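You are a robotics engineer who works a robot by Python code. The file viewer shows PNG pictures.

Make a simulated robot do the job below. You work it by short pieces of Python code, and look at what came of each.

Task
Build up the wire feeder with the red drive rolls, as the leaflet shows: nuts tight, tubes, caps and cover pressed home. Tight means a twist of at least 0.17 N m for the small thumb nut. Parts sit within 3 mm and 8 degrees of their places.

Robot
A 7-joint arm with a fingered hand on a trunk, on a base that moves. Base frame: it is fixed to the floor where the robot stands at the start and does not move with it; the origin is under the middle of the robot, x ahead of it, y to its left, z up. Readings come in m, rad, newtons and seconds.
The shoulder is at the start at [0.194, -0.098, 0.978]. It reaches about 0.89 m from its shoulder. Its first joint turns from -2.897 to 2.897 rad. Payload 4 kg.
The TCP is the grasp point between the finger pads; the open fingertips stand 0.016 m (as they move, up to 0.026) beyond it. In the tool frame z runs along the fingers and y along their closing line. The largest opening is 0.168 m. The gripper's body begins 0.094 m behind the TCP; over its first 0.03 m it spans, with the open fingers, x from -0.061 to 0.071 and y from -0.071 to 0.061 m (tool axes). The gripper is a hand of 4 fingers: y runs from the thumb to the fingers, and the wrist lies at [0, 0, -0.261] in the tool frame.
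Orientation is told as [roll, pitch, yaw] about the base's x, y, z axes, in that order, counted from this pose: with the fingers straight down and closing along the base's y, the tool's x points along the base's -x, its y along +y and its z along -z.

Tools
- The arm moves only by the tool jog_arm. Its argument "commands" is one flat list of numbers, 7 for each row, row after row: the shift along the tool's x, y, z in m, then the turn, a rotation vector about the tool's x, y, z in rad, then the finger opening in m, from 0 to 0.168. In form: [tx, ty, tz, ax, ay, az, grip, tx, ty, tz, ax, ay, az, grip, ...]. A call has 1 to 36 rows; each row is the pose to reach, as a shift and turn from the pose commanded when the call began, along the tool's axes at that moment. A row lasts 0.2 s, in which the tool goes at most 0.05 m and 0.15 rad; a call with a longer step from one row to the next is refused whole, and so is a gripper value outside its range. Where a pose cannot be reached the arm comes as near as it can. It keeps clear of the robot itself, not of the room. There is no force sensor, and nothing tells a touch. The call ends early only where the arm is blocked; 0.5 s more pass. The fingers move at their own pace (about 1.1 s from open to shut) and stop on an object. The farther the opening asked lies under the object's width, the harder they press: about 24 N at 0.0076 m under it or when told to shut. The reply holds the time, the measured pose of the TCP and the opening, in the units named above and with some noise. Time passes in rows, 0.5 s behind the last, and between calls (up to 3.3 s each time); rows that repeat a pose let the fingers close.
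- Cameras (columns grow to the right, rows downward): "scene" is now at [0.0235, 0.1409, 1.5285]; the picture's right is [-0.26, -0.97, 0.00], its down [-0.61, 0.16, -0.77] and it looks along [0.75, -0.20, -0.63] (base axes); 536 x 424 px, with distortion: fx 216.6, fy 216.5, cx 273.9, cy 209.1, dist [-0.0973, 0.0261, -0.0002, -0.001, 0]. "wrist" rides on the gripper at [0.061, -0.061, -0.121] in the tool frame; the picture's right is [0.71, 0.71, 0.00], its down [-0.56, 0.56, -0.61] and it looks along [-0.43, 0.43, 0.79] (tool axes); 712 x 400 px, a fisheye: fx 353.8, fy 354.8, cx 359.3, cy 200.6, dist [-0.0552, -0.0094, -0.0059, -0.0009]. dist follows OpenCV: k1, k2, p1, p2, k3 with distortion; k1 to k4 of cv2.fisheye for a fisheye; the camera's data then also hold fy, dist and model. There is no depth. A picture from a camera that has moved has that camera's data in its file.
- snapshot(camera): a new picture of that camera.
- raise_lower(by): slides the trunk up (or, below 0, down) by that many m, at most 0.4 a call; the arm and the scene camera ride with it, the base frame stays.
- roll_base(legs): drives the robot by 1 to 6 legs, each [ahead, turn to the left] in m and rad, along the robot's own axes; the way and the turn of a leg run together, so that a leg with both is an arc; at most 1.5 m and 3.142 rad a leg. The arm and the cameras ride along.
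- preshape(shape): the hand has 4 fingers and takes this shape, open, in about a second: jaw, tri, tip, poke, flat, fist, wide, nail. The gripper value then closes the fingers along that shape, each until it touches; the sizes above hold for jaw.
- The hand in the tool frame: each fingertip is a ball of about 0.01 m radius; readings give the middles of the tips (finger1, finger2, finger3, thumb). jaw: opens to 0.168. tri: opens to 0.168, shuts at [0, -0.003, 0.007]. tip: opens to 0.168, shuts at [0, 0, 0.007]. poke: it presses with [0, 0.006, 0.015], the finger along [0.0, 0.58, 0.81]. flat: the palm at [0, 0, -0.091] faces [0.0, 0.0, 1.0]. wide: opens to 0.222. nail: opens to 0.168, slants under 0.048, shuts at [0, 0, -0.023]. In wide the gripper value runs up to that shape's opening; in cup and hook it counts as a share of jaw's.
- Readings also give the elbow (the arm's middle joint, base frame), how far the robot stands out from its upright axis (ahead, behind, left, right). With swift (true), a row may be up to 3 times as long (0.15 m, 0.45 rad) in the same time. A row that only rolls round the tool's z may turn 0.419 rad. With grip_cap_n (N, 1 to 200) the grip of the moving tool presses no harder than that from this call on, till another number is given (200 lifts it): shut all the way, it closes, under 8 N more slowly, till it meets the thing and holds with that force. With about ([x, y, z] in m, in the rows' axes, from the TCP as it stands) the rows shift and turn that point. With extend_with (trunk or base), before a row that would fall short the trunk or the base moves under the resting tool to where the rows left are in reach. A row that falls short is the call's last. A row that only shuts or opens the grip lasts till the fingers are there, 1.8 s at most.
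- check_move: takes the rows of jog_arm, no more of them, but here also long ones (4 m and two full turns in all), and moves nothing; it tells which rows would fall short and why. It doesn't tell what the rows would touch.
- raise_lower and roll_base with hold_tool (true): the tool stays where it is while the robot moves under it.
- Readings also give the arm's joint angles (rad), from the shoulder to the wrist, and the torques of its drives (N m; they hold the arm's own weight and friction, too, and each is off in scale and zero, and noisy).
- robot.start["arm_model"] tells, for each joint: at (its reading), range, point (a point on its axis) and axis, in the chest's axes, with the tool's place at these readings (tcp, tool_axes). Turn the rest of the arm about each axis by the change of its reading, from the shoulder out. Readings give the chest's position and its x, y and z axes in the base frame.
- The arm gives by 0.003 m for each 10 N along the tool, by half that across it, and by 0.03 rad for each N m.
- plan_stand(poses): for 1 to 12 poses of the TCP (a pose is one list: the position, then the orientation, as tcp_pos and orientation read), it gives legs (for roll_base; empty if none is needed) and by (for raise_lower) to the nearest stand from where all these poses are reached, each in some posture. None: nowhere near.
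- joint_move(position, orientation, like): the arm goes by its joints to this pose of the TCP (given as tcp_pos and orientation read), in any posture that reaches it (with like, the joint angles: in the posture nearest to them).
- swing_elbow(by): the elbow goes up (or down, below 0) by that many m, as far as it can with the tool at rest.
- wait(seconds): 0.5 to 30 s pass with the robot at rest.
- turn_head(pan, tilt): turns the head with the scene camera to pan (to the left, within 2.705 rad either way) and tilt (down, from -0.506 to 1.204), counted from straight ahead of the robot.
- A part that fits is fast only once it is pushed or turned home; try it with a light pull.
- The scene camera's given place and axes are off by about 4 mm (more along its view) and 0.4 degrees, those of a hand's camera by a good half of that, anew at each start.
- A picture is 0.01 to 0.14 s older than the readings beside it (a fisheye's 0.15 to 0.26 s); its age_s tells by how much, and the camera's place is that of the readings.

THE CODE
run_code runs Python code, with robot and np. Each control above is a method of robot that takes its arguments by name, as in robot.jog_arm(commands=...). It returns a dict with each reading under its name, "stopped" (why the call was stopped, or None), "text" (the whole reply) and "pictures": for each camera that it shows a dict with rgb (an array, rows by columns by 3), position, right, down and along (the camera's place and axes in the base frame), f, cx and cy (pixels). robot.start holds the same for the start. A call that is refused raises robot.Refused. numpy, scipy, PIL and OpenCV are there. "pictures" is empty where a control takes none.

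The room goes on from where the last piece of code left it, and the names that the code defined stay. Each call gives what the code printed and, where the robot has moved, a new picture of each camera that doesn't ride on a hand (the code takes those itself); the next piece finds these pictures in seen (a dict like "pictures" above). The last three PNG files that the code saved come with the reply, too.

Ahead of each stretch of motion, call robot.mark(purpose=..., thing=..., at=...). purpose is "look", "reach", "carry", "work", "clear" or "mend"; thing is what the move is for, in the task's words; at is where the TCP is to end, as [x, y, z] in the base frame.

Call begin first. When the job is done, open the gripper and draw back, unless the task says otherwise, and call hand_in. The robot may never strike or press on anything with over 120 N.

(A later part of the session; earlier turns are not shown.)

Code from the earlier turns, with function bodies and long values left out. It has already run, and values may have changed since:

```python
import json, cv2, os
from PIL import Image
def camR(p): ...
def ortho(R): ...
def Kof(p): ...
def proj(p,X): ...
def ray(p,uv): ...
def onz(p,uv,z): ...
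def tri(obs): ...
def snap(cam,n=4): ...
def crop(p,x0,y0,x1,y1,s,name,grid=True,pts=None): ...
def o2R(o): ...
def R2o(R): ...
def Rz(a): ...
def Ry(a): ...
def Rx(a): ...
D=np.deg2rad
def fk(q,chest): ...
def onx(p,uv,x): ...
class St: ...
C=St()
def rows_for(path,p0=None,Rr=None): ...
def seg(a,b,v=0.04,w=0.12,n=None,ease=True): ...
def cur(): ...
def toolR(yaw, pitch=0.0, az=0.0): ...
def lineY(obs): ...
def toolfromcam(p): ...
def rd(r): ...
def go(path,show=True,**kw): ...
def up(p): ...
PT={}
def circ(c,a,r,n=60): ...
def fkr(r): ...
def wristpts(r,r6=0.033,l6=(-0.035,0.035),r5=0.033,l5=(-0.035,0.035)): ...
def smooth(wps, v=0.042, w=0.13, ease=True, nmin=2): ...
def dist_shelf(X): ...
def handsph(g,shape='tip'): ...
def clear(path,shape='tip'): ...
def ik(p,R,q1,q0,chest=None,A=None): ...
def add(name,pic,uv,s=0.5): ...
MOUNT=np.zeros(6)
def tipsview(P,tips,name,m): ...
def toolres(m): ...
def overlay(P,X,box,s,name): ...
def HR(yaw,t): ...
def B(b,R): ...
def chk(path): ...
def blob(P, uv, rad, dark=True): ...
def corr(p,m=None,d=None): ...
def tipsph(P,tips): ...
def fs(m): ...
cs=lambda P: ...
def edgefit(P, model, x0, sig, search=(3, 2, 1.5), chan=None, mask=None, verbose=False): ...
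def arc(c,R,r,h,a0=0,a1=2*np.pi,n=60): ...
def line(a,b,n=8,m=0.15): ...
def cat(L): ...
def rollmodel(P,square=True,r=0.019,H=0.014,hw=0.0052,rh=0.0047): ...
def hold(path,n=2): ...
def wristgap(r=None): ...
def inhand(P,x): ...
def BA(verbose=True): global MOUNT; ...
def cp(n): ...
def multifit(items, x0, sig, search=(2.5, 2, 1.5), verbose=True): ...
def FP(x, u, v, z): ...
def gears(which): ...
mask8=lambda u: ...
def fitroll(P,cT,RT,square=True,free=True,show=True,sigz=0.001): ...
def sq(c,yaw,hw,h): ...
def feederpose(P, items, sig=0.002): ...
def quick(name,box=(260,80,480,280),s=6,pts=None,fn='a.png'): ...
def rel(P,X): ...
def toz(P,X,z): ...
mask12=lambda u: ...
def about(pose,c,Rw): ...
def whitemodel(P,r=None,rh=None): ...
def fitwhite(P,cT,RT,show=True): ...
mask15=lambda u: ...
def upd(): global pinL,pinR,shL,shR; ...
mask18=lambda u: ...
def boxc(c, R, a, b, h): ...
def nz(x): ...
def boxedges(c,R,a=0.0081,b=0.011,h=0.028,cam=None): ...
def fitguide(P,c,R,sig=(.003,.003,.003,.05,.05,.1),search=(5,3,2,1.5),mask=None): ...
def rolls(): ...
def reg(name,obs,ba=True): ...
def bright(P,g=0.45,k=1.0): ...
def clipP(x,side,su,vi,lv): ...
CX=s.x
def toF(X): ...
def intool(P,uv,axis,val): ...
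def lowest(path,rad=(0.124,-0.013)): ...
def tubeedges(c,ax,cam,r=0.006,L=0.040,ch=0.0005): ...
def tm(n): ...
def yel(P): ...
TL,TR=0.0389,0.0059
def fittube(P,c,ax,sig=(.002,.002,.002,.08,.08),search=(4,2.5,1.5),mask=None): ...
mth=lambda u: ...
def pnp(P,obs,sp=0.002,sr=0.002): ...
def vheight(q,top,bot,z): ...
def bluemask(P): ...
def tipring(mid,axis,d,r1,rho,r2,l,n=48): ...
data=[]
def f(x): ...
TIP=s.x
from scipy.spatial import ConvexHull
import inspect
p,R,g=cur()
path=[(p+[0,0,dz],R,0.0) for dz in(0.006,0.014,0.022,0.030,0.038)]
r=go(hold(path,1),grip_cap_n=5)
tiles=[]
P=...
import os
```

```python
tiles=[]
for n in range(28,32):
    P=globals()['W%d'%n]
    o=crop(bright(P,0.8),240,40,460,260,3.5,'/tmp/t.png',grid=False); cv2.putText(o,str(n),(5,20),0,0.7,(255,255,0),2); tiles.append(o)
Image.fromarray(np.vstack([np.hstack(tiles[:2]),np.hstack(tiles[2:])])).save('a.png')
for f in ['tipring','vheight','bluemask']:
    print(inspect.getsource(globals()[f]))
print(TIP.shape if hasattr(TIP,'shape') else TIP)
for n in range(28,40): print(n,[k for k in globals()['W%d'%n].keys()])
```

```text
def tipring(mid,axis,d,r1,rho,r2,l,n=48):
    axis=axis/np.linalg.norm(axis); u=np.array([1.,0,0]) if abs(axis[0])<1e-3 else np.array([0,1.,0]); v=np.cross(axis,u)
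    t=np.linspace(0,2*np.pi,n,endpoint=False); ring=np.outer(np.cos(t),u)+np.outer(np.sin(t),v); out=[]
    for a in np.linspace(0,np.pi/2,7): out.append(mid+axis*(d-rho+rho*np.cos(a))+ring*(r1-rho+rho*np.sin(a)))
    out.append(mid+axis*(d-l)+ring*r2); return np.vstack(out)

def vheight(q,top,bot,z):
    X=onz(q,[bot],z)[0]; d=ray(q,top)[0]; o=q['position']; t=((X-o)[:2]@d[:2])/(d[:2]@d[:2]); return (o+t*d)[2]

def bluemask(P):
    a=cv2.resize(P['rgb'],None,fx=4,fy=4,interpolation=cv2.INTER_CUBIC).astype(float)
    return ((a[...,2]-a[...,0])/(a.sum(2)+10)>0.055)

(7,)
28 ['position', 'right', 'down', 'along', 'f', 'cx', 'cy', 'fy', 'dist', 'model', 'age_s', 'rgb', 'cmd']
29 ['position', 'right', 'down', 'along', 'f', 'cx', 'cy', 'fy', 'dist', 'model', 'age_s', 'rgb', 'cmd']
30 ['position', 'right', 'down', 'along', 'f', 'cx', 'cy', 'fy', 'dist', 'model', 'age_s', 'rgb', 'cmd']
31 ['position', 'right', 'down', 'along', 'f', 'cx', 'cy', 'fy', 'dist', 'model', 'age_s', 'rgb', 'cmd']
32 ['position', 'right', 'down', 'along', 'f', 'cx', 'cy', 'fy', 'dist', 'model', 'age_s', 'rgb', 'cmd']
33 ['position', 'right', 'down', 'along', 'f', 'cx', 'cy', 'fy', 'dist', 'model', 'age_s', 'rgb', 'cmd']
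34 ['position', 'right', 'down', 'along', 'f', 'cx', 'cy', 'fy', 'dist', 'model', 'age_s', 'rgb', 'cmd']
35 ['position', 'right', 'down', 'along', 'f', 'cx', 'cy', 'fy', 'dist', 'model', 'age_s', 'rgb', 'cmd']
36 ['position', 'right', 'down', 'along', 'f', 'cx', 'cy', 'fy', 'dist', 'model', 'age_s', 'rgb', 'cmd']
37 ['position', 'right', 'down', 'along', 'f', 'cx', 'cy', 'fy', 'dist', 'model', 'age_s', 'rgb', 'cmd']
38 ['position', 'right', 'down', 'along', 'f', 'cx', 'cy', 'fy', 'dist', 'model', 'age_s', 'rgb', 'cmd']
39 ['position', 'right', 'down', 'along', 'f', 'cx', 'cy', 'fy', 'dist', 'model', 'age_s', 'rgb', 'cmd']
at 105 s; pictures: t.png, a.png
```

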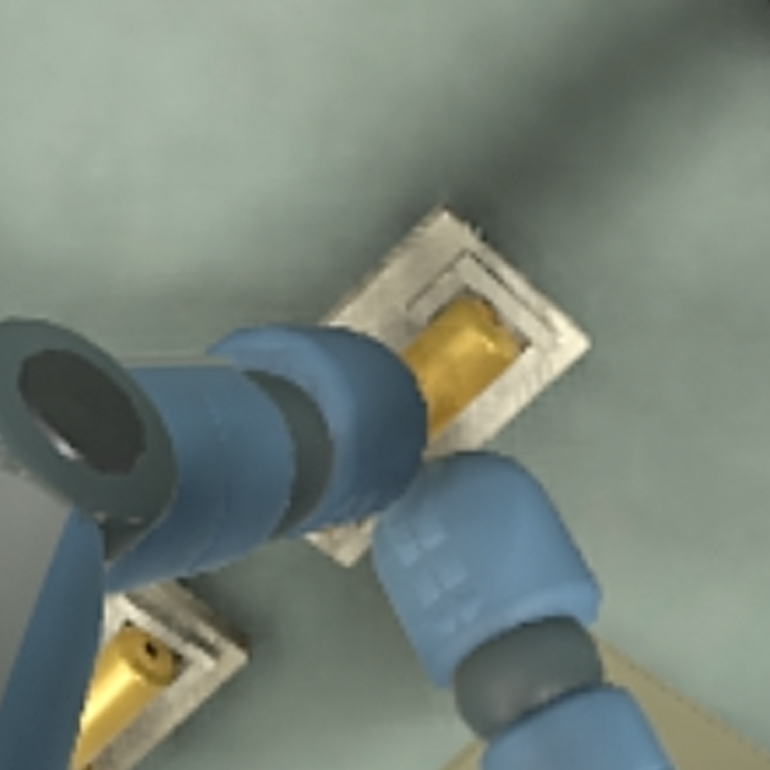

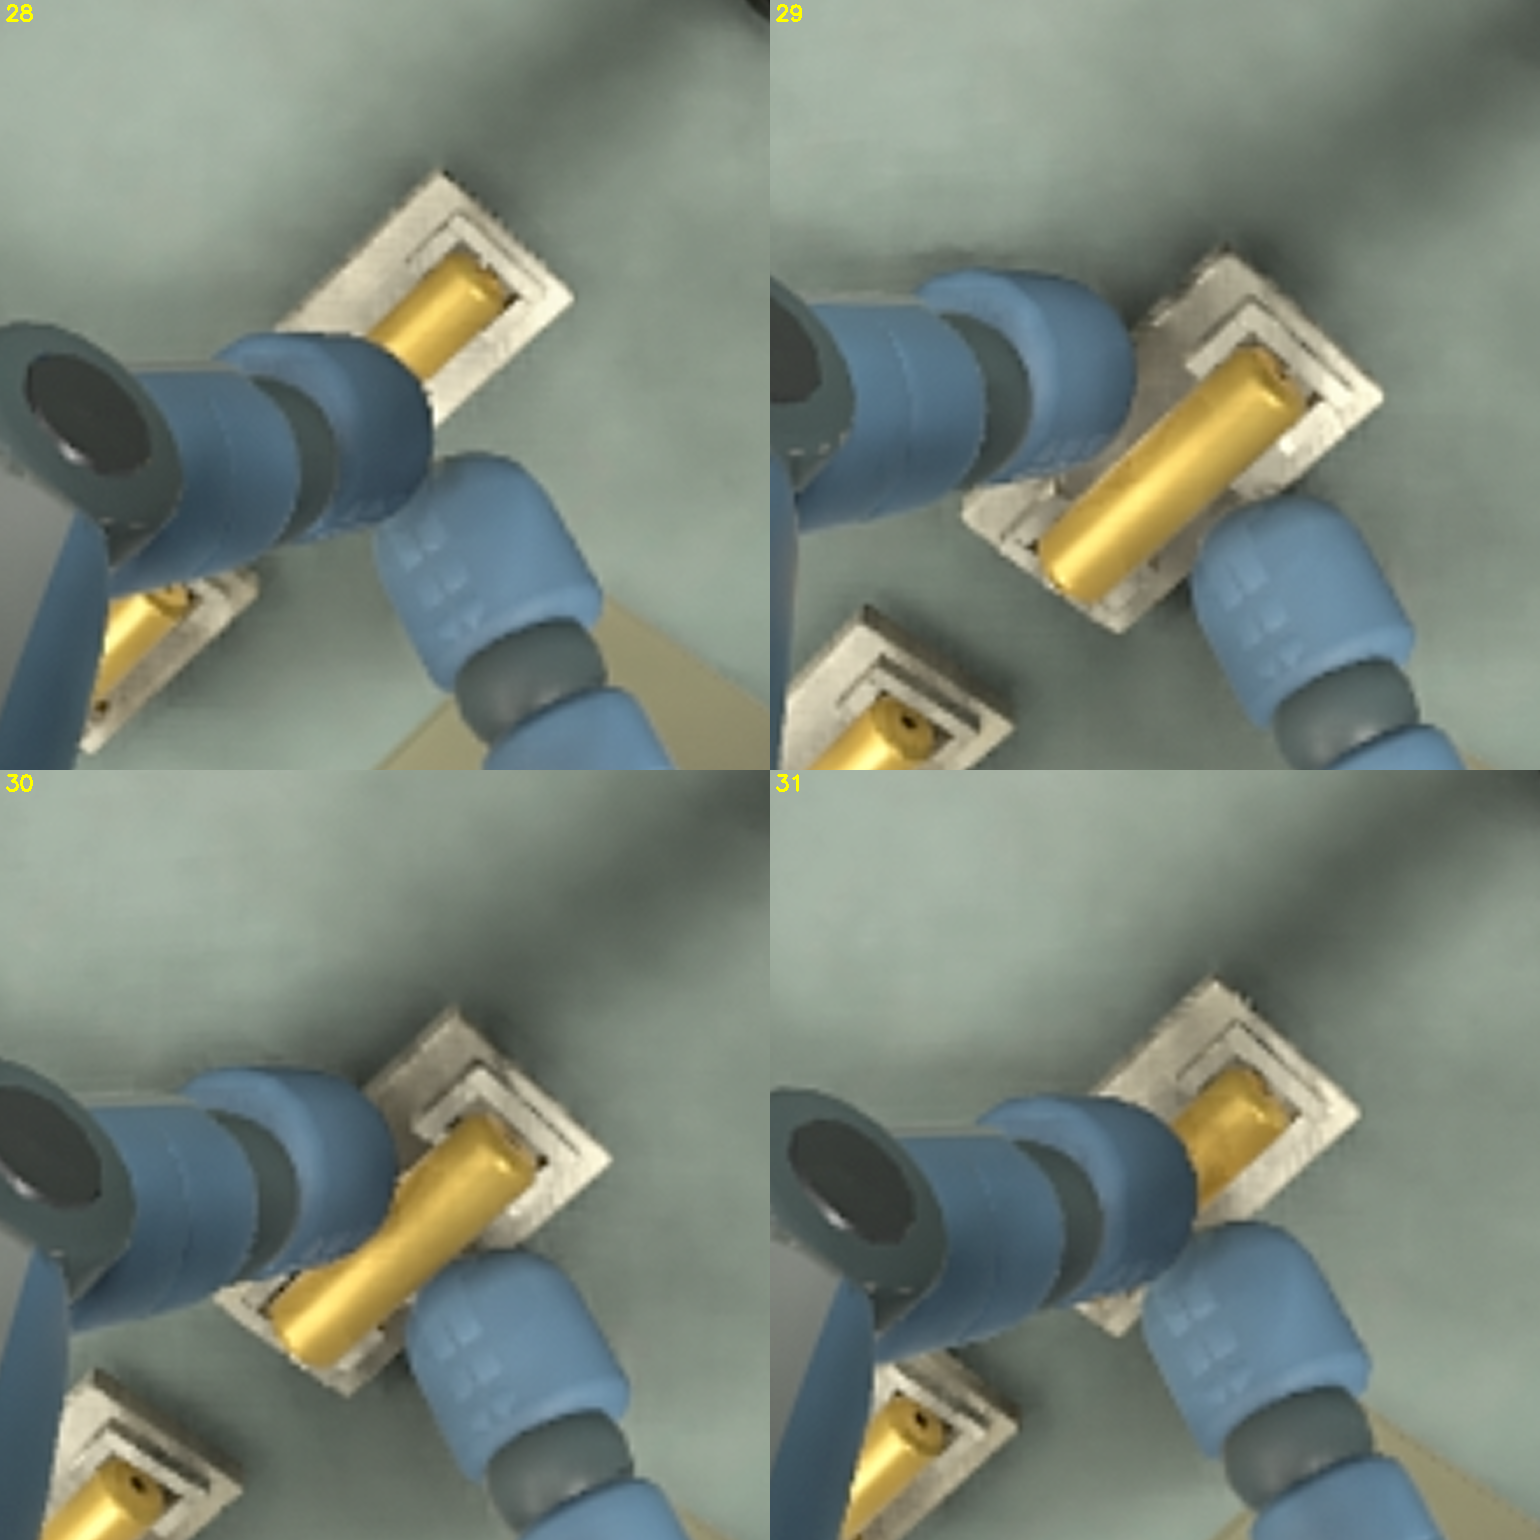

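```python
print(TIP)
for k in ['data','dirs','sl','ys','pg2','tA','tB','tT','aT']:
    v=globals()[k]
    s=repr(v)
    print(k,s[:600])
print({k:np.round(v,4) for k,v in PT.items() if k[0] in 'AB'})
for n in (30,38):
    P=globals()['W%d'%n]
    crop(bright(P,0.8),290,140,430,290,7,'w%d.png'%n)
```

```text
[ 0.00745721  0.01148197  0.01049021  0.01322647  0.00158688 -0.00141778
 -0.00014869]
data [({'position': array([ 0.45345131, -0.47818445,  0.96062757]), 'right': array([-0.10249032,  0.98163097, -0.1609235 ]), 'down': array([0.66128095, 0.18808853, 0.72617505]), 'along': array([ 0.74310379, -0.03198973, -0.66841112]), 'f': 353.8, 'cx': 359.3, 'cy': 200.6, 'fy': 354.8, 'dist': array([-0.0552, -0.0094, -0.0059, -0.0009]), 'model': 'fisheye', 'age_s': 0.256, 'rgb': array([[[0, 0, 0],
        [0, 0, 0],
        [0, 0, 0],
        ...,
        [0, 0, 0],
        [0, 0, 0],
        [0, 0, 0]],

       [[0, 0, 0],
        [0, 0, 0],
        [0, 0, 0],
        ...,
        [0, 0, 0],
     
dirs array([[ 0.73949104, -0.6731664 ],
       [ 0.88852178, -0.45883445],
       [ 0.97700123, -0.21323368],
       [ 0.99889966,  0.0468986 ],
       [ 0.95272472,  0.30383483],
       [ 0.84162318,  0.54006521],
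       [ 0.6731664 ,  0.73949104],
       [ 0.45883445,  0.88852178],
       [ 0.21323368,  0.97700123]])
sl 60
ys array([   0,    0,    0, ..., 1599, 1599, 1599], shape=(504194,))
pg2 array([0.5475    , 0.1390683 , 0.83936165])
tA array([0.547 , 0.1395, 0.8318])
tB array([0.5477, 0.065 , 0.8318])
tT array([-0.00035788,  0.00082844,  0.01008141])
aT array([ 0.99445066, -0.00490949,  0.10508941])
{'Afl': array([0.533 , 0.165 , 0.8247]), 'Abl': array([0.5624, 0.1655, 0.8248]), 'Abr': array([0.5629, 0.1137, 0.8248]), 'Afr': array([0.5336, 0.1137, 0.8248]), 'Bfl': array([0.5335, 0.0905, 0.8248]), 'Bbl': array([0.5636, 0.0905, 0.8248]), 'Bbr': array([0.5636, 0.0391, 0.8248])}
at 105 s; pictures: w30.png, w38.png
```

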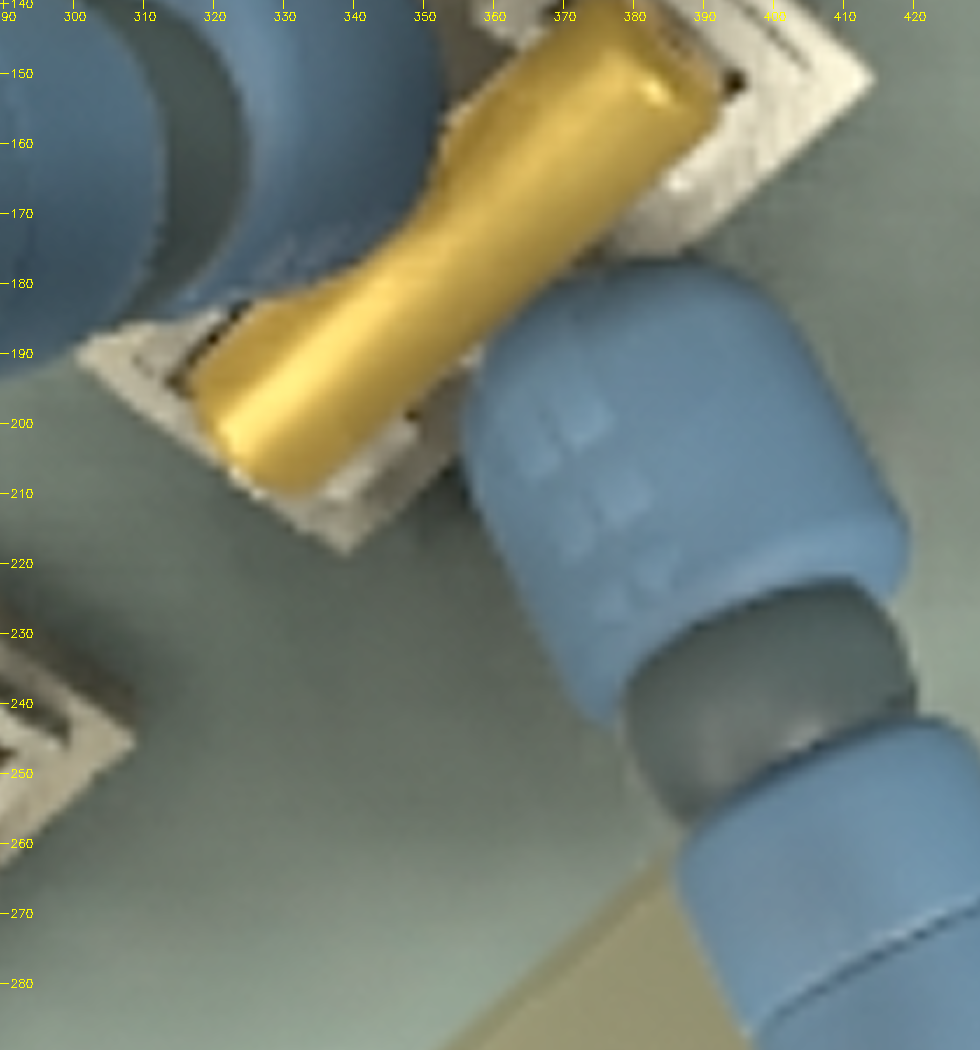

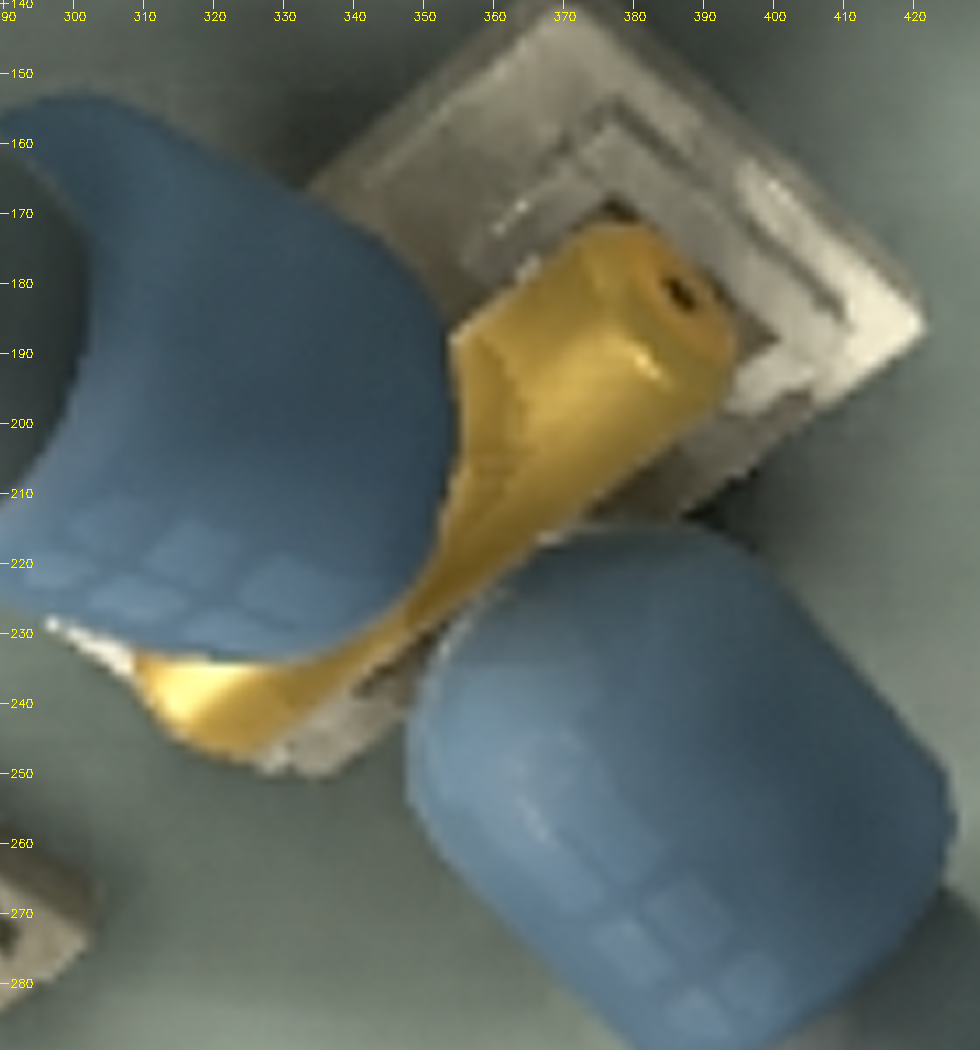

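```python
def tipout(P,mid,slant,sgn):
    pp,RR=toolfromcam(P); q=corr(P)
    axis=np.array([0,-sgn*np.sin(D(slant)),np.cos(D(slant))])
    X=tipring(np.array(mid)+0,axis,TIP[0],TIP[1],TIP[2],TIP[3],0.02)
    return pp+X@RR.T
def hullpts(P,X):
    U=proj(corr(P),X); h=ConvexHull(U); V=U[h.vertices]; V=np.vstack([V,V[:1]])
    return np.vstack([np.linspace(V[i],V[i+1],max(2,int(np.linalg.norm(V[i+1]-V[i])/1.0))) for i in range(len(V)-1)])
outs=[]
for n,mids,s in ((30,[(0,0.0166,0.007),(0,-0.0166,0.007)],33),(35,[(0,0.0178,-0.0235),(0,-0.0178,-0.0235)],62),(38,[(0.0004,0.0142,-0.0257),(-0.0001,-0.0144,-0.025)],62),(39,[(0.0001,0.0085,-0.0231),(-0.0003,-0.0074,-0.0228)],62)):
    P=globals()['W%d'%n]
    pts=[hullpts(P,tipout(P,m,s,np.sign(m[1]))) for m in mids]
    pts.append(proj(corr(P),tubeedges(np.array([0.5478,0.1395,0.831]),np.array([0,1.,0]),corr(P)['position'],TR,TL)[0]))
    pts.append(proj(corr(P),np.array([PT[k] for k in('Afl','Abl','Abr','Afr')])))
    o=crop(bright(P,0.8),280,110,440,280,5,'/tmp/t.png',pts=np.vstack(pts),grid=False); outs.append(o)
Image.fromarray(np.vstack([np.hstack(outs[:2]),np.hstack(outs[2:])])).save('a.png')
os.remove('/tmp/t.png')
```

```text
at 105 s; pictures: a.png
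```

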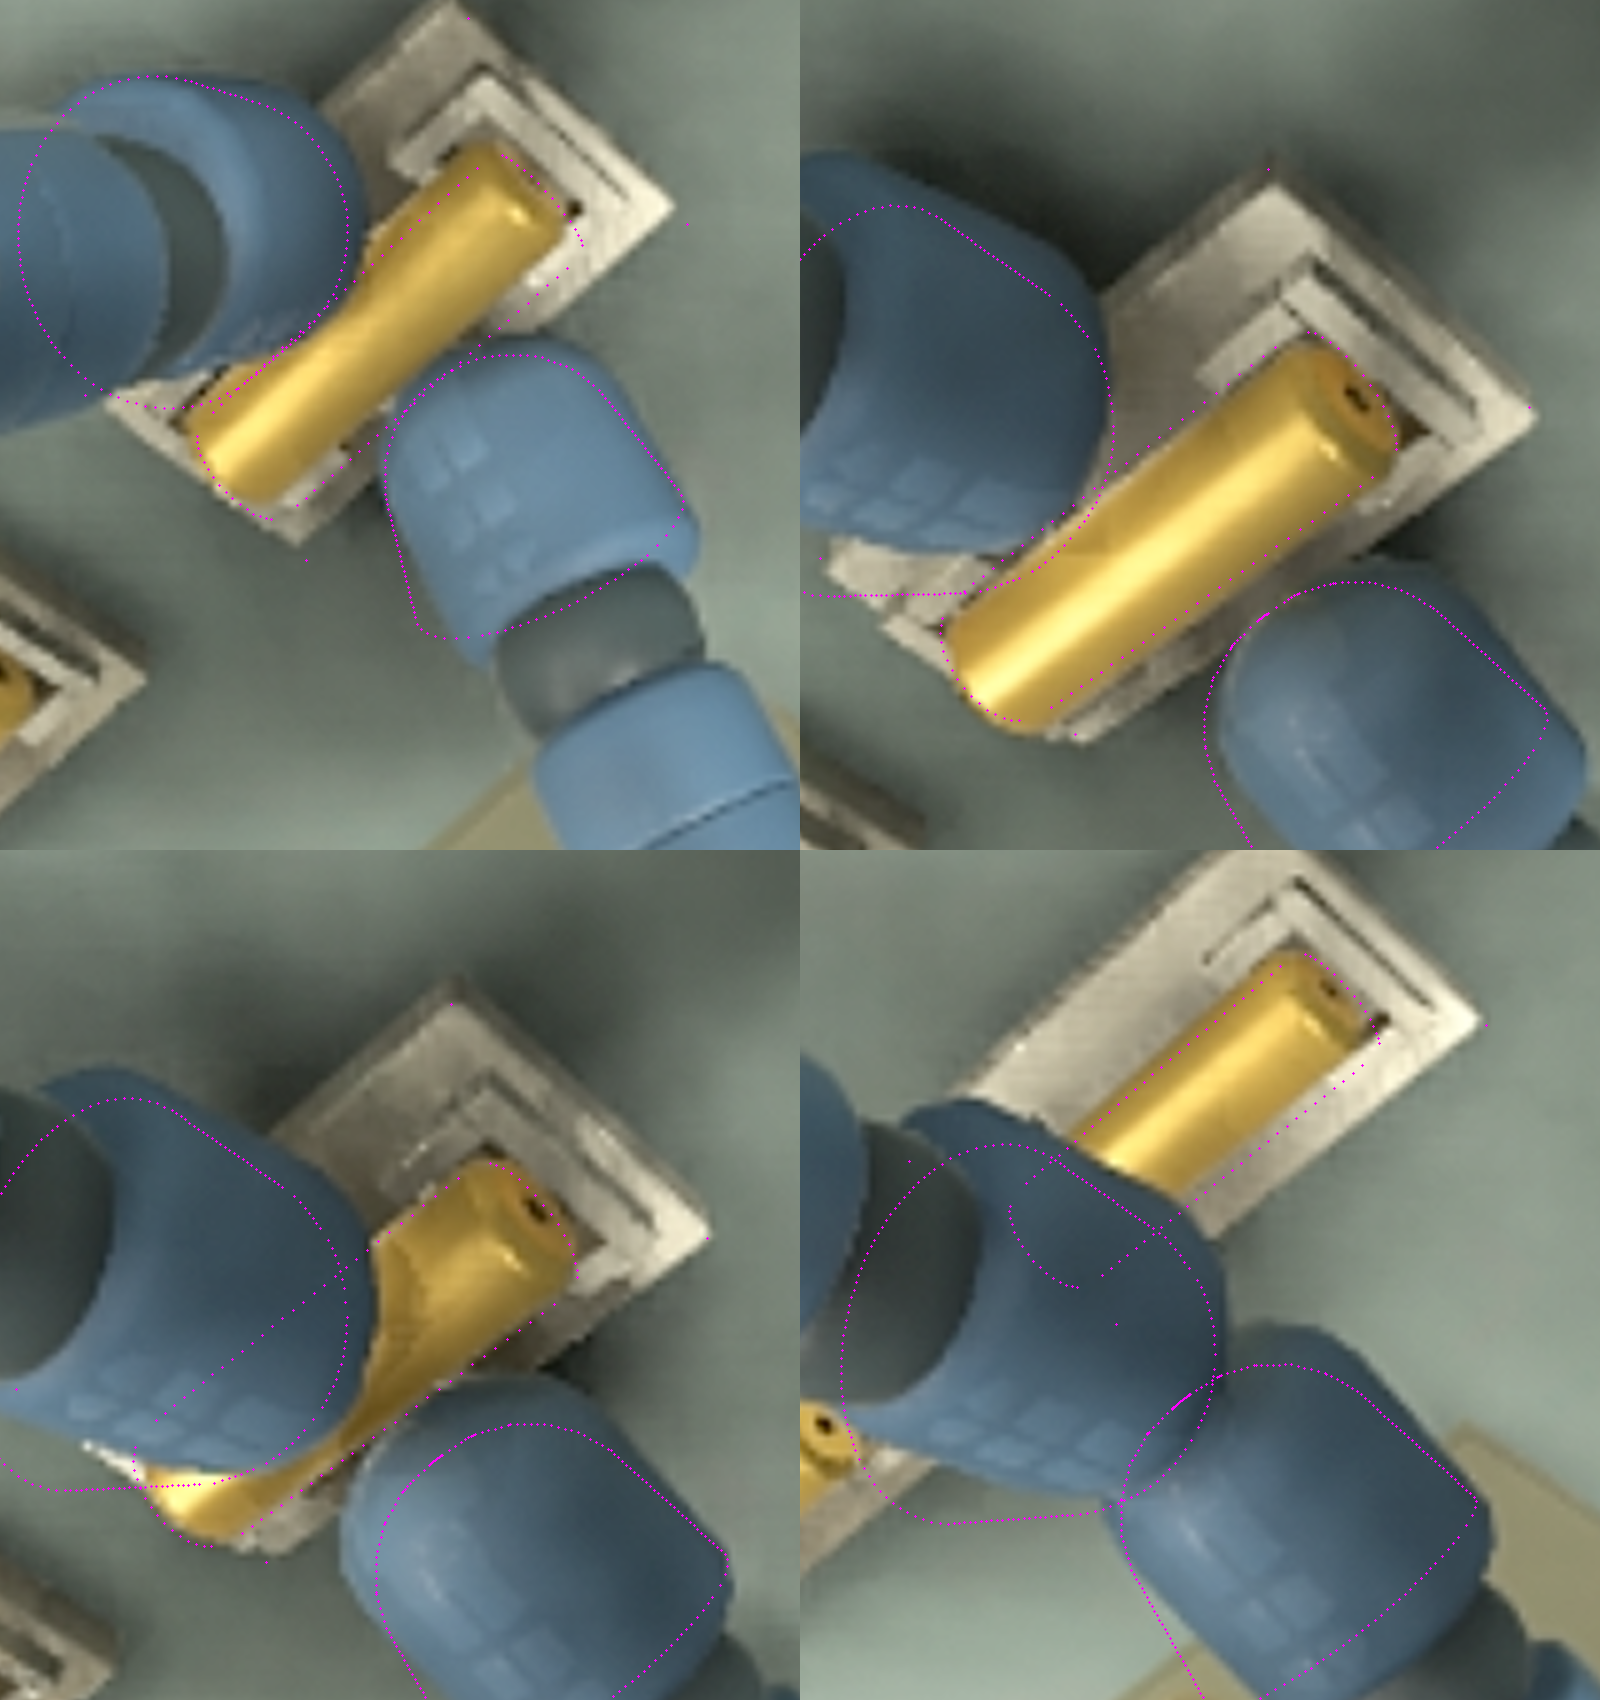

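```python
def tipout(P,mid,slant,sgn,off=None):
    off=TIP[4:7] if off is None else off
    pp,RR=toolfromcam(P)
    axis=np.array([0,-sgn*np.sin(D(slant)),np.cos(D(slant))])
    X=tipring(np.array(mid)+off,axis,TIP[0],TIP[1],TIP[2],TIP[3],0.02)
    return pp+X@RR.T
outs=[]
for n,mids,s in ((29,[(0,0.020,0.007),(0,-0.020,0.007)],31),(31,[(0,0.0115,0.007),(0,-0.0115,0.007)],34),(30,[(0,0.0166,0.007),(0,-0.0166,0.007)],33),(39,[(0.0001,0.0085,-0.0231),(-0.0003,-0.0074,-0.0228)],62)):
    P=globals()['W%d'%n]
    pts=[hullpts(P,tipout(P,m,s,np.sign(m[1]))) for m in mids]
    pts.append(proj(corr(P),tubeedges(np.array([0.5478,0.1395,0.831]),np.array([0,1.,0]),corr(P)['position'],TR,TL)[0]))
    pts.append(proj(corr(P),np.array([PT[k] for k in('Afl','Abl','Abr','Afr')])))
    o=crop(bright(P,0.8),280,100,440,270,5,'/tmp/t.png',pts=np.vstack(pts),grid=True); outs.append(o)
Image.fromarray(np.vstack([np.hstack(outs[:2]),np.hstack(outs[2:])])).save('a.png')
os.remove('/tmp/t.png')
print(len(data),[ (d[1:] if len(repr(d[1:]))<300 else [type(x) for x in d[1:]]) for d in data])
```

```text
10 [[<class 'numpy.ndarray'>, <class 'numpy.ndarray'>, <class 'numpy.ndarray'>, <class 'numpy.ndarray'>, <class 'numpy.ndarray'>, <class 'numpy.ndarray'>], [<class 'numpy.ndarray'>, <class 'numpy.ndarray'>, <class 'numpy.ndarray'>, <class 'numpy.ndarray'>, <class 'numpy.ndarray'>, <class 'numpy.ndarray'>], [<class 'numpy.ndarray'>, <class 'numpy.ndarray'>, <class 'numpy.ndarray'>, <class 'numpy.ndarray'>, <class 'numpy.ndarray'>, <class 'numpy.ndarray'>], [<class 'numpy.ndarray'>, <class 'numpy.ndarray'>, <class 'numpy.ndarray'>, <class 'numpy.ndarray'>, <class 'numpy.ndarray'>, <class 'numpy.ndarray'>], [<class 'numpy.ndarray'>, <class 'numpy.ndarray'>, <class 'numpy.ndarray'>, <class 'numpy.ndarray'>,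 <class 'numpy.ndarray'>, <class 'numpy.ndarray'>], [<class 'numpy.ndarray'>, <class 'numpy.ndarray'>, <class 'numpy.ndarray'>, <class 'numpy.ndarray'>, <class 'numpy.ndarray'>, <class 'numpy.ndarray'>], [<class 'numpy.ndarray'>, <class 'numpy.ndarray'>, <class 'numpy.ndarray'>, <class 'numpy.ndarray'>, <class 'numpy.ndarray'>, <class 'numpy.ndarray'>], [<class 'numpy.ndarray'>, <class 'numpy.ndarray'>, <class 'numpy.ndarray'>, <class 'numpy.ndarray'>, <class 'numpy.ndarray'>, <class 'numpy.ndarray'>], [<class 'numpy.ndarray'>, <class 'numpy.ndarray'>, <class 'numpy.ndarray'>, <class 'numpy.ndarray'>, <class 'numpy.ndarray'>, <class 'numpy.ndarray'>], [<class 'numpy.ndarray'>, <class 'numpy.ndarray'>, <class 'numpy.ndarray'>, <class 'numpy.ndarray'>, <class 'numpy.ndarray'>, <class 'numpy.ndarray'>]]
at 105 s; pictures: a.png
```

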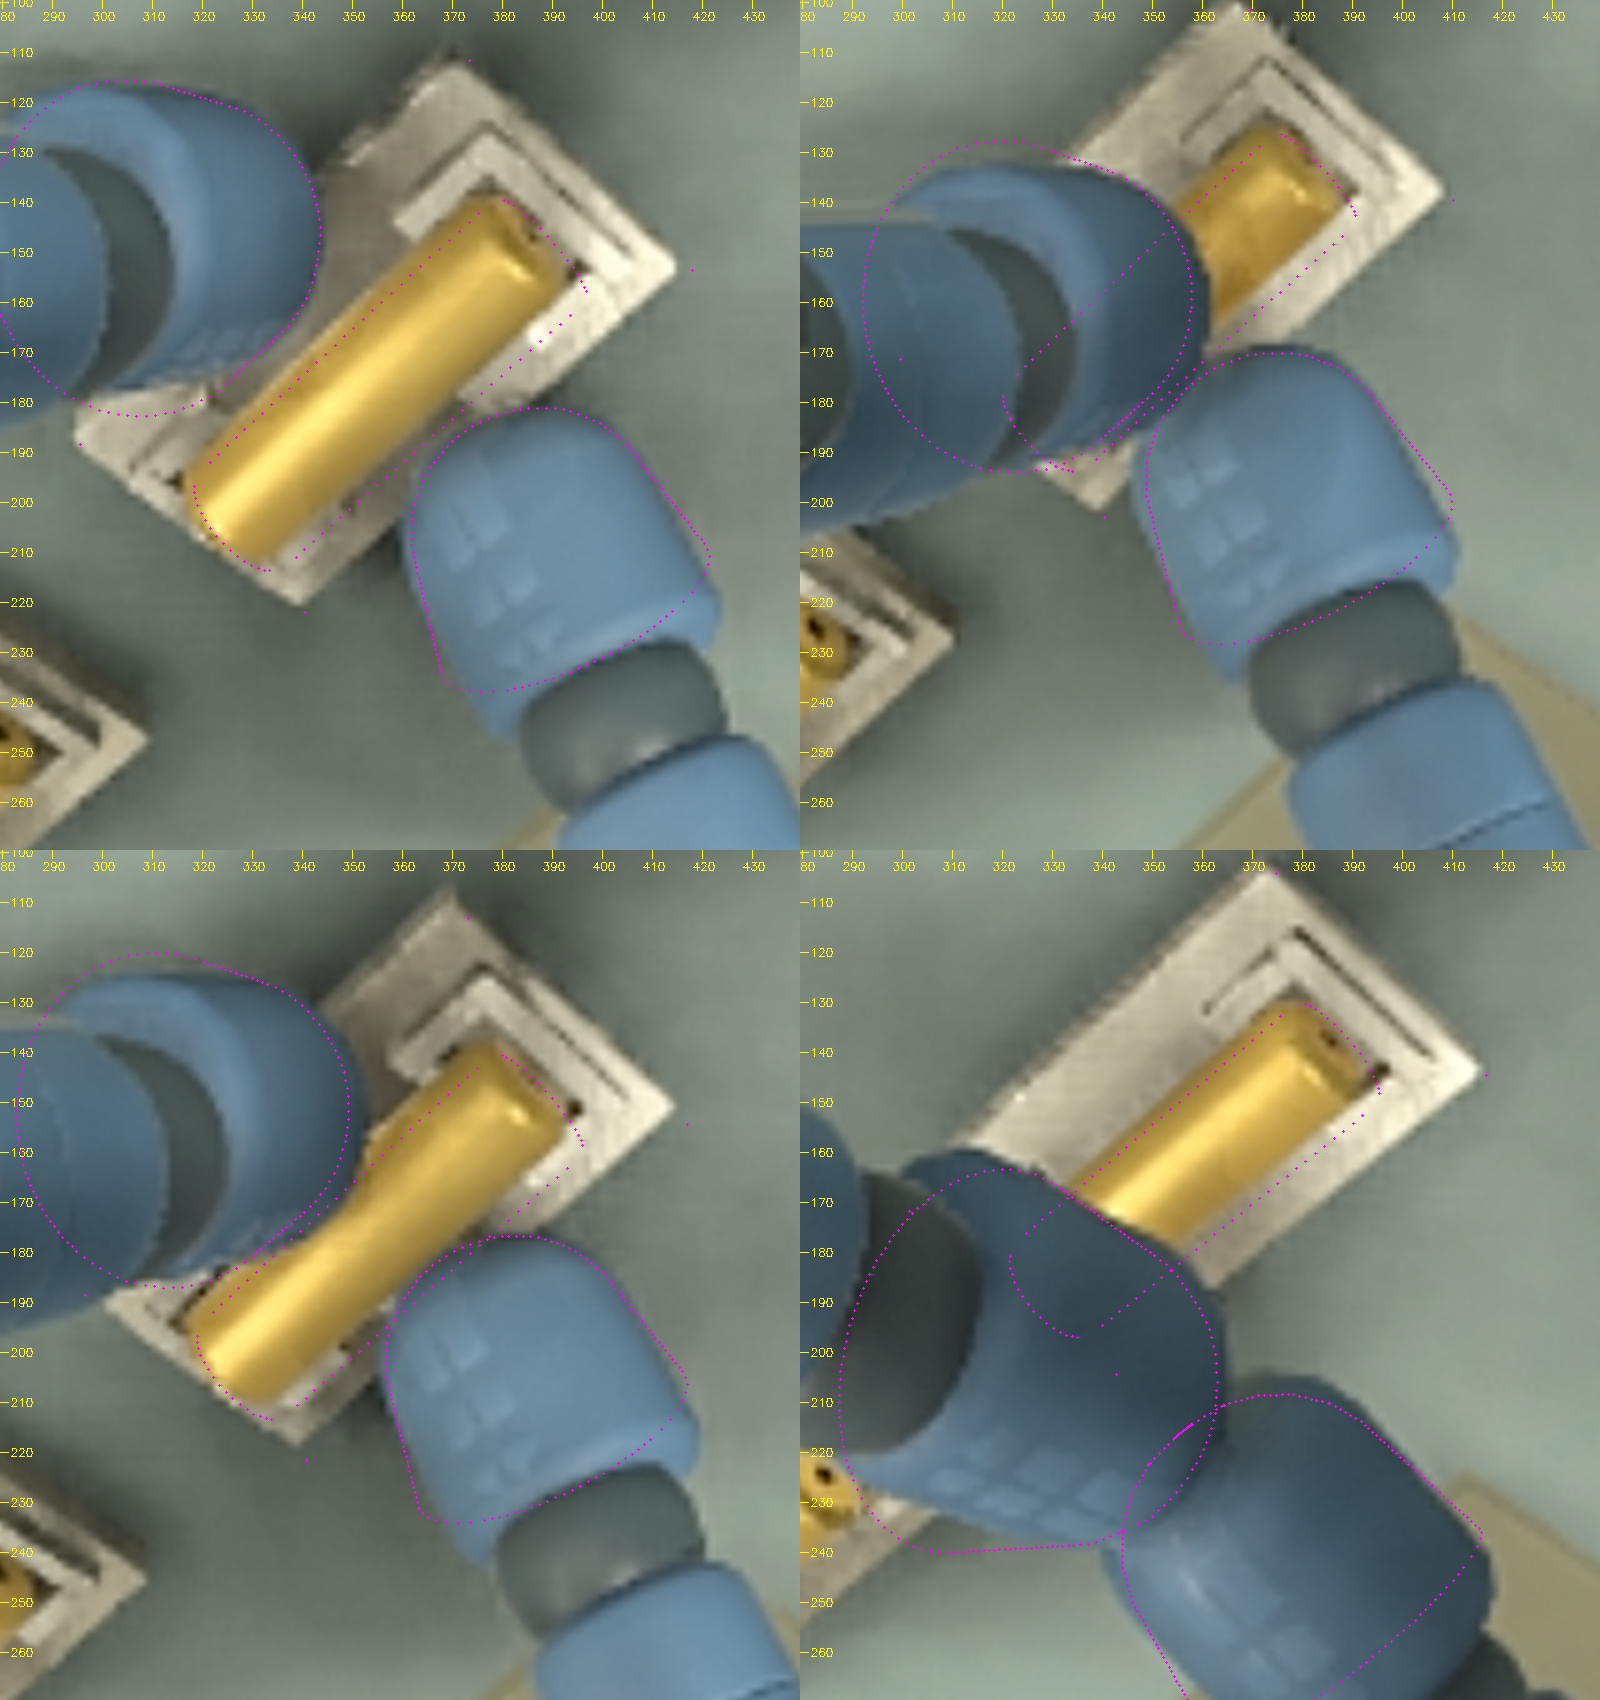

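```python
def realtool(P,q):
    # tool pose that goes with the registered camera q
    pp,RR=toolfromcam(P); c=corr(P); Rc=ortho(camR(c)); Rq_=ortho(camR(q)); Rd=Rq_@Rc.T
    return q['position']+Rd@(pp-c['position']),Rd@RR
def gaps(pp,RR,mids,slant,tc,off=None):
    off=TIP[4:7] if off is None else off
    for m in mids:
        sgn=np.sign(m[1]); axis=np.array([0,-sgn*np.sin(D(slant)),np.cos(D(slant))])
        mid=np.array(m)+off; u=np.array([1.,0,0]); v=np.cross(axis,u); t=np.linspace(0,2*np.pi,72)
        ring=mid+axis*(TIP[0]-TIP[2])+(TIP[1]-TIP[2])*(np.outer(np.cos(t),u)+np.outer(np.sin(t),v)); X=pp+ring@RR.T
        d=np.hypot(X[:,0]-tc[0],X[:,2]-tc[2]); k=d.argmin()
        dt=np.hypot(np.maximum(np.abs(X[:,0]-tc[0])-0.015,0),X[:,2]-0.8248)
        print('  side',sgn,'to tube mm',round((d[k]-TIP[2]-0.006)*1000,1),'angle',round(np.rad2deg(np.arcsin((X[k,2]-tc[2])/d[k])),0),'to tray',round((dt.min()-TIP[2])*1000,1),'lowest',round(X[:,2].min()-TIP[2],4))
tA=np.array([0.5478,0.1395,0.8308])
q29=pnp(W29,[('Abl',(415.2,152.8),.5),('Abr',(339,220.2),.5),('Afr',(294.4,187),.6),('Afl',(370.8,112),.7)])
q30=pnp(W30,[('Abl',(414.6,150.8),.5),('Abr',(339,218.6),.5),('Afl',(369.8,110),.8)])
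for P,q,mids in((W29,q29,[(0,.020,.007),(0,-.020,.007)]),(W30,q30,[(0,.0163,.007),(0,-.0153,.007)])):
    pp,RR=realtool(P,q); print(pp.round(4)); gaps(pp,RR,mids,32,tA)
    x,sd=multifit([(dict(yel(q),done=True),lambda x:tubeedges(x[:3],np.array([0,1.,0]),q['position'],TR,TL),None)],tA,np.array([.002,.002,.0005]),search=(3,2,1.5)); print(x.round(4))
```

```text
pose fix mm/mrad [ 0.09  1.03  2.23 -0.23 -0.03  0.16] sd [0.32 0.25 0.65] max res 0.8
pose fix mm/mrad [ 1.64 -0.17  0.96  0.15 -0.03 -0.76] sd [0.41 0.27 0.8 ] max res 0.9
[0.5467 0.1387 0.8406]
  side 1.0 to tube mm 2.8 angle 19.0 to tray 1.8 lowest 0.8256
  side -1.0 to tube mm 7.6 angle 15.0 to tray 4.2 lowest 0.8255
n [87] med 0.27999999999999997
[0.5462 0.1401 0.8332]
[0.547  0.1385 0.8418]
  side 1.0 to tube mm 0.1 angle 26.0 to tray 2.0 lowest 0.8267
  side -1.0 to tube mm 3.2 angle 22.0 to tray 2.8 lowest 0.8266
n [68] med 0.287
[0.5475 0.1393 0.8316]
at 105 s; pictures: none, as the robot has not moved
```

```python
Rt=W29['cmd'][1]; print(Rt.round(3))
pg=np.array([0.5495,0.1393,0.8372])
robot.mark(purpose='mend',thing='brass tube',at=list(pg))
path=seg(cur(),(np.array([0.5495,0.1375,0.868]),Rt,0.0),n=2); chk(path); go(path,show=False)
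r=robot.preshape(shape='tip'); C.g=0.168; print(r['width'],r['fingertips'])
p0=cur()
path=[(p0[0],Rt,0.015)]
go(path,show=False,grip_cap_n=8)
path=[(np.array([0.5495,0.138,0.858]),Rt,0.015),(np.array([0.5495,0.139,0.847]),Rt,0.015),(pg+[0,0,0.003],Rt,0.015),(pg,Rt,0.015)]
chk(path); r=go(hold(path,2)); print(r['fingertips'])
P=quick('W40',fn=None)
s=robot.snapshot(camera='wrist'); print([k for k in s.keys()])
print(s.get('width'),s.get('fingertips'),s.get('tcp_pos'))
mids=[r['fingertips'][1],r['fingertips'][3]]
pts=[hullpts(P,tipout(P,m,32,np.sign(m[1]))) for m in mids]
pts.append(proj(corr(P),tubeedges(tA,np.array([0,1.,0]),corr(P)['position'],TR,TL)[0]))
crop(bright(P,0.8),280,100,440,270,6,'a.png',pts=np.vstack(pts));
print(toolfromcam(P)[0].round(4))
```

```text
[[-0.005  1.     0.   ]
 [ 0.995  0.005  0.105]
 [ 0.105  0.001 -0.995]]
0.1678 [[0.122, 0.0005, -0.0125], [0.0001, 0.0896, 0.0078], [-0.123, 0.0002, -0.0116], [-0.0001, -0.0911, 0.008]]
t 111.2 tcp [0.548  0.1413 0.8419] err mm [-1.5  2.   4.7] rot err deg [ 0.19 -0.02  0.09] w 0.0155 
 q [1.614, -1.826, 0.524, 1.829, -0.143, 0.756, 0.351] tau [0.03, 0.46, -9.09, -3.49, 0.29, -0.49, 0.08] trunk [-0.551, 0.039]
[[0.124, 0.0003, -0.0132], [0.0005, 0.0169, 0.007], [-0.1242, 0.0004, -0.0112], [-0.0006, -0.0159, 0.006]]
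['stopped', 'text', 'taken', 'pictures']
None None None
[0.548  0.1406 0.839 ]
at 111 s; pictures: scene, a.png
```

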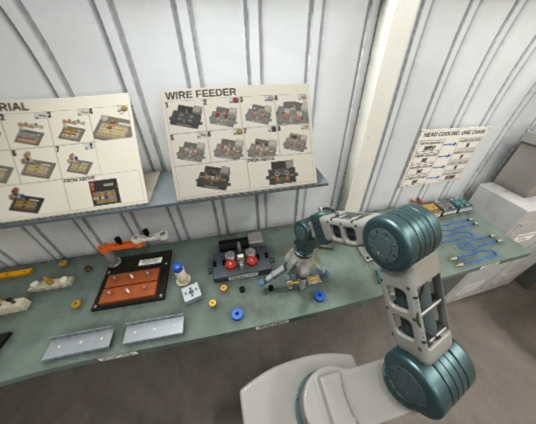

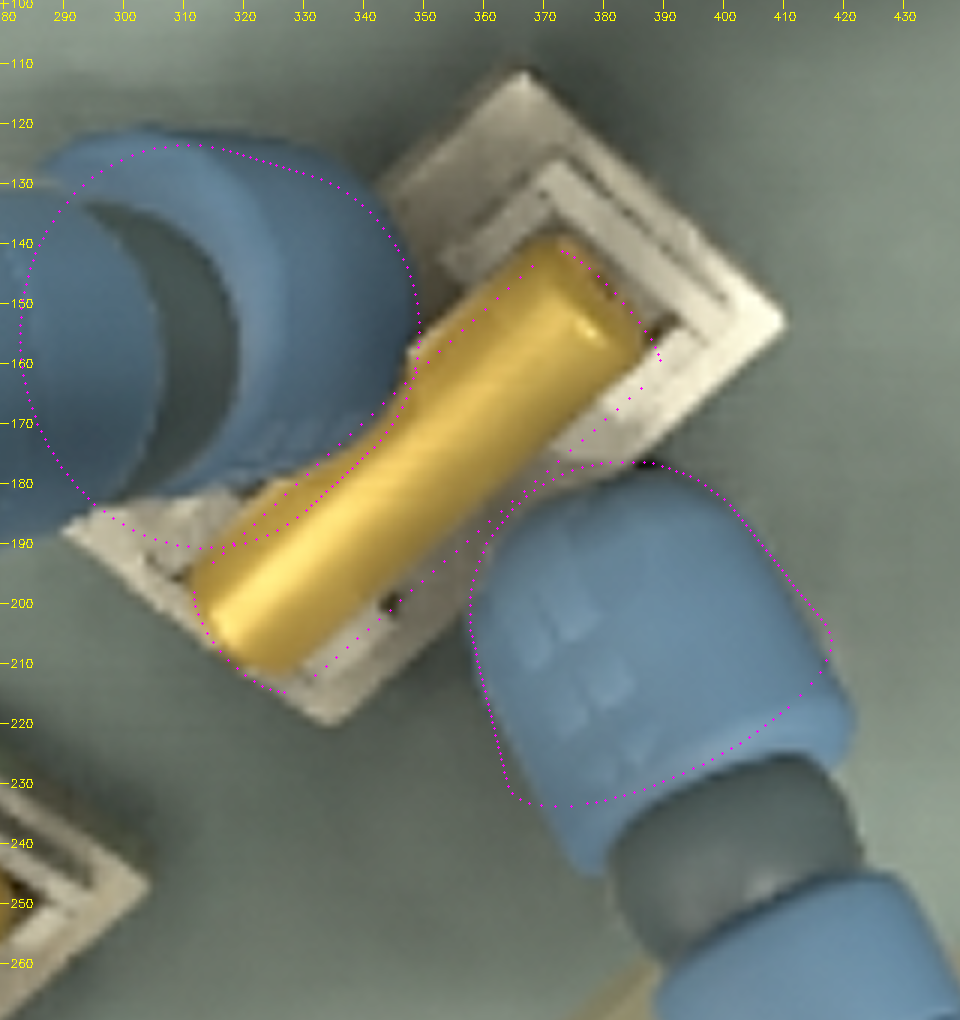

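```python
robot.mark(purpose='reach',thing='brass tube',at=[0.5495,0.1393,0.8415])
path=[(pg+[0,0,dz],Rt,0.0) for dz in(0.0015,0.0025,0.003,0.0035,0.004,0.0043,0.0043,0.0043)]
r=go(path,grip_cap_n=8); print(r['fingertips'])
P=quick('W41',fn=None)
mids=[r['fingertips'][1],r['fingertips'][3]]
pts=[hullpts(P,tipout(P,m,32,np.sign(m[1]))) for m in mids]
crop(bright(P,0.8),280,100,440,270,6,'a.png',pts=np.vstack(pts));
print(toolfromcam(P)[0].round(4))
```

```text
t 113.3 tcp [0.5475 0.1413 0.841 ] err mm [-2.   2.  -0.5] rot err deg [ 0.19 -0.02  0.14] w 0.0083 
 q [1.641, -1.848, 0.525, 1.812, -0.147, 0.773, 0.347] tau [1.24, 1.32, -12.2, -4.89, 0.88, -0.17, 0.07] trunk [-0.551, 0.039]
[[0.1005, 0.0005, 0.0041], [0.0001, 0.0151, 0.007], [-0.1083, -0.0002, 0.0003], [-0.0002, -0.0144, 0.0071]]
[0.547  0.1404 0.8419]
at 113 s; pictures: scene, a.png
```

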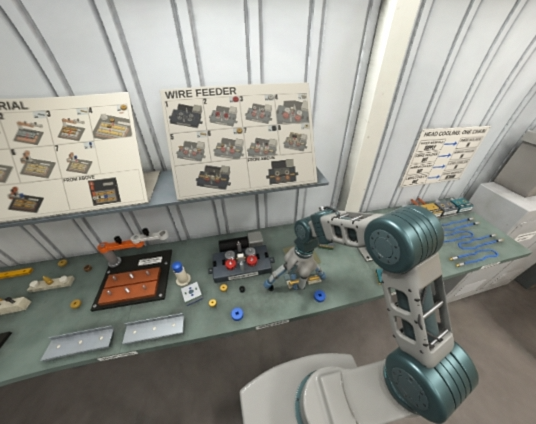

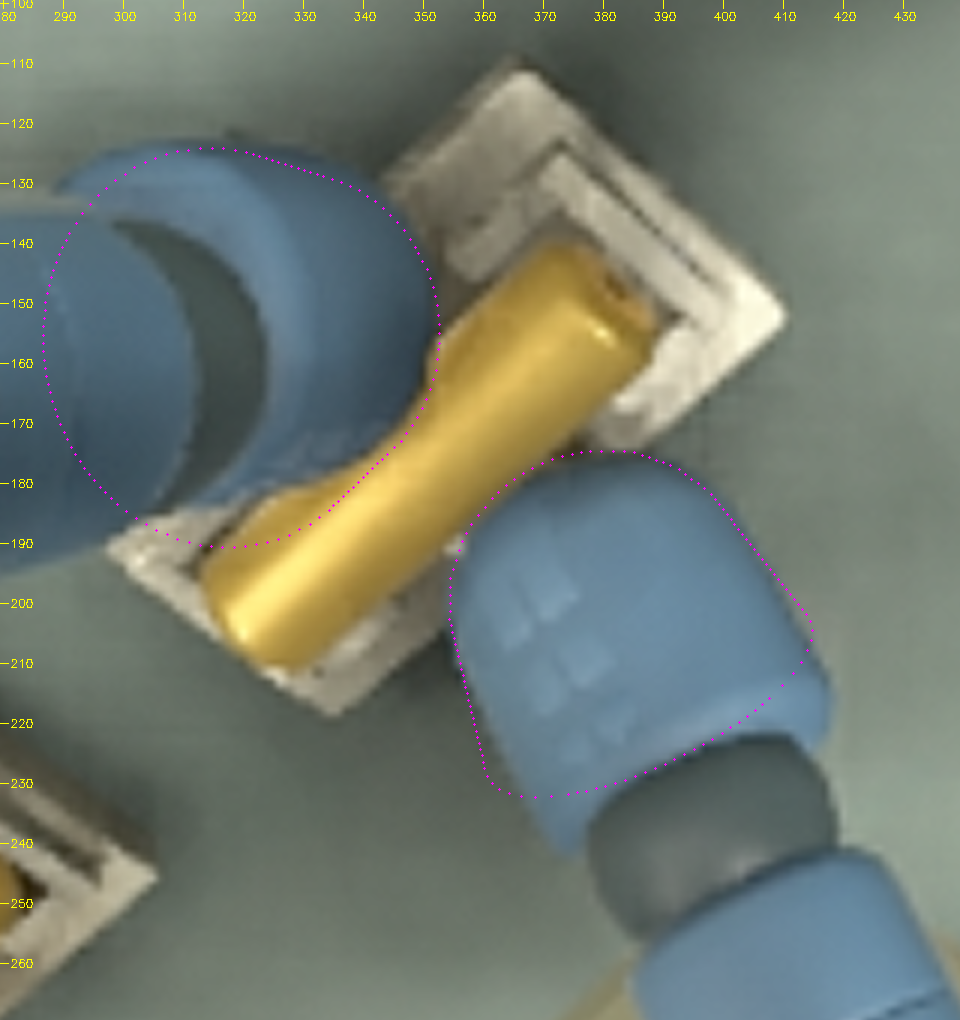

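```python
robot.mark(purpose='carry',thing='brass tube',at=[0.5495,0.1393,0.857])
p=C.p.copy()
path=[(p+[0,0,dz],Rt,0.0) for dz in(0.001,0.003,0.006,0.010,0.015)]
r=go(hold(path,1)); print(r['fingertips'])
P=quick('W42',fn=None)
mids=[r['fingertips'][1],r['fingertips'][3]]
pts=[hullpts(P,tipout(P,m,32,np.sign(m[1]))) for m in mids]
crop(bright(P,0.8),280,100,440,270,6,'a.png',pts=np.vstack(pts));
print(toolfromcam(P)[0].round(4))
```

```text
t 115.0 tcp [0.5481 0.1404 0.8556] err mm [-1.4  1.1 -0.9] rot err deg [ 0.07 -0.08  0.08] w 0.0057 
 q [1.632, -1.841, 0.492, 1.805, -0.148, 0.808, 0.358] tau [0.38, 0.05, -12.88, -5.29, -0.21, 0.04, 0.06] trunk [-0.551, 0.039]
[[0.1, 0.0002, 0.0038], [-0.0004, 0.0071, 0.0045], [-0.1027, 0.0004, 0.0027], [0.0006, -0.0078, 0.0049]]
[0.55   0.1384 0.8555]
at 115 s; pictures: scene, a.png
```

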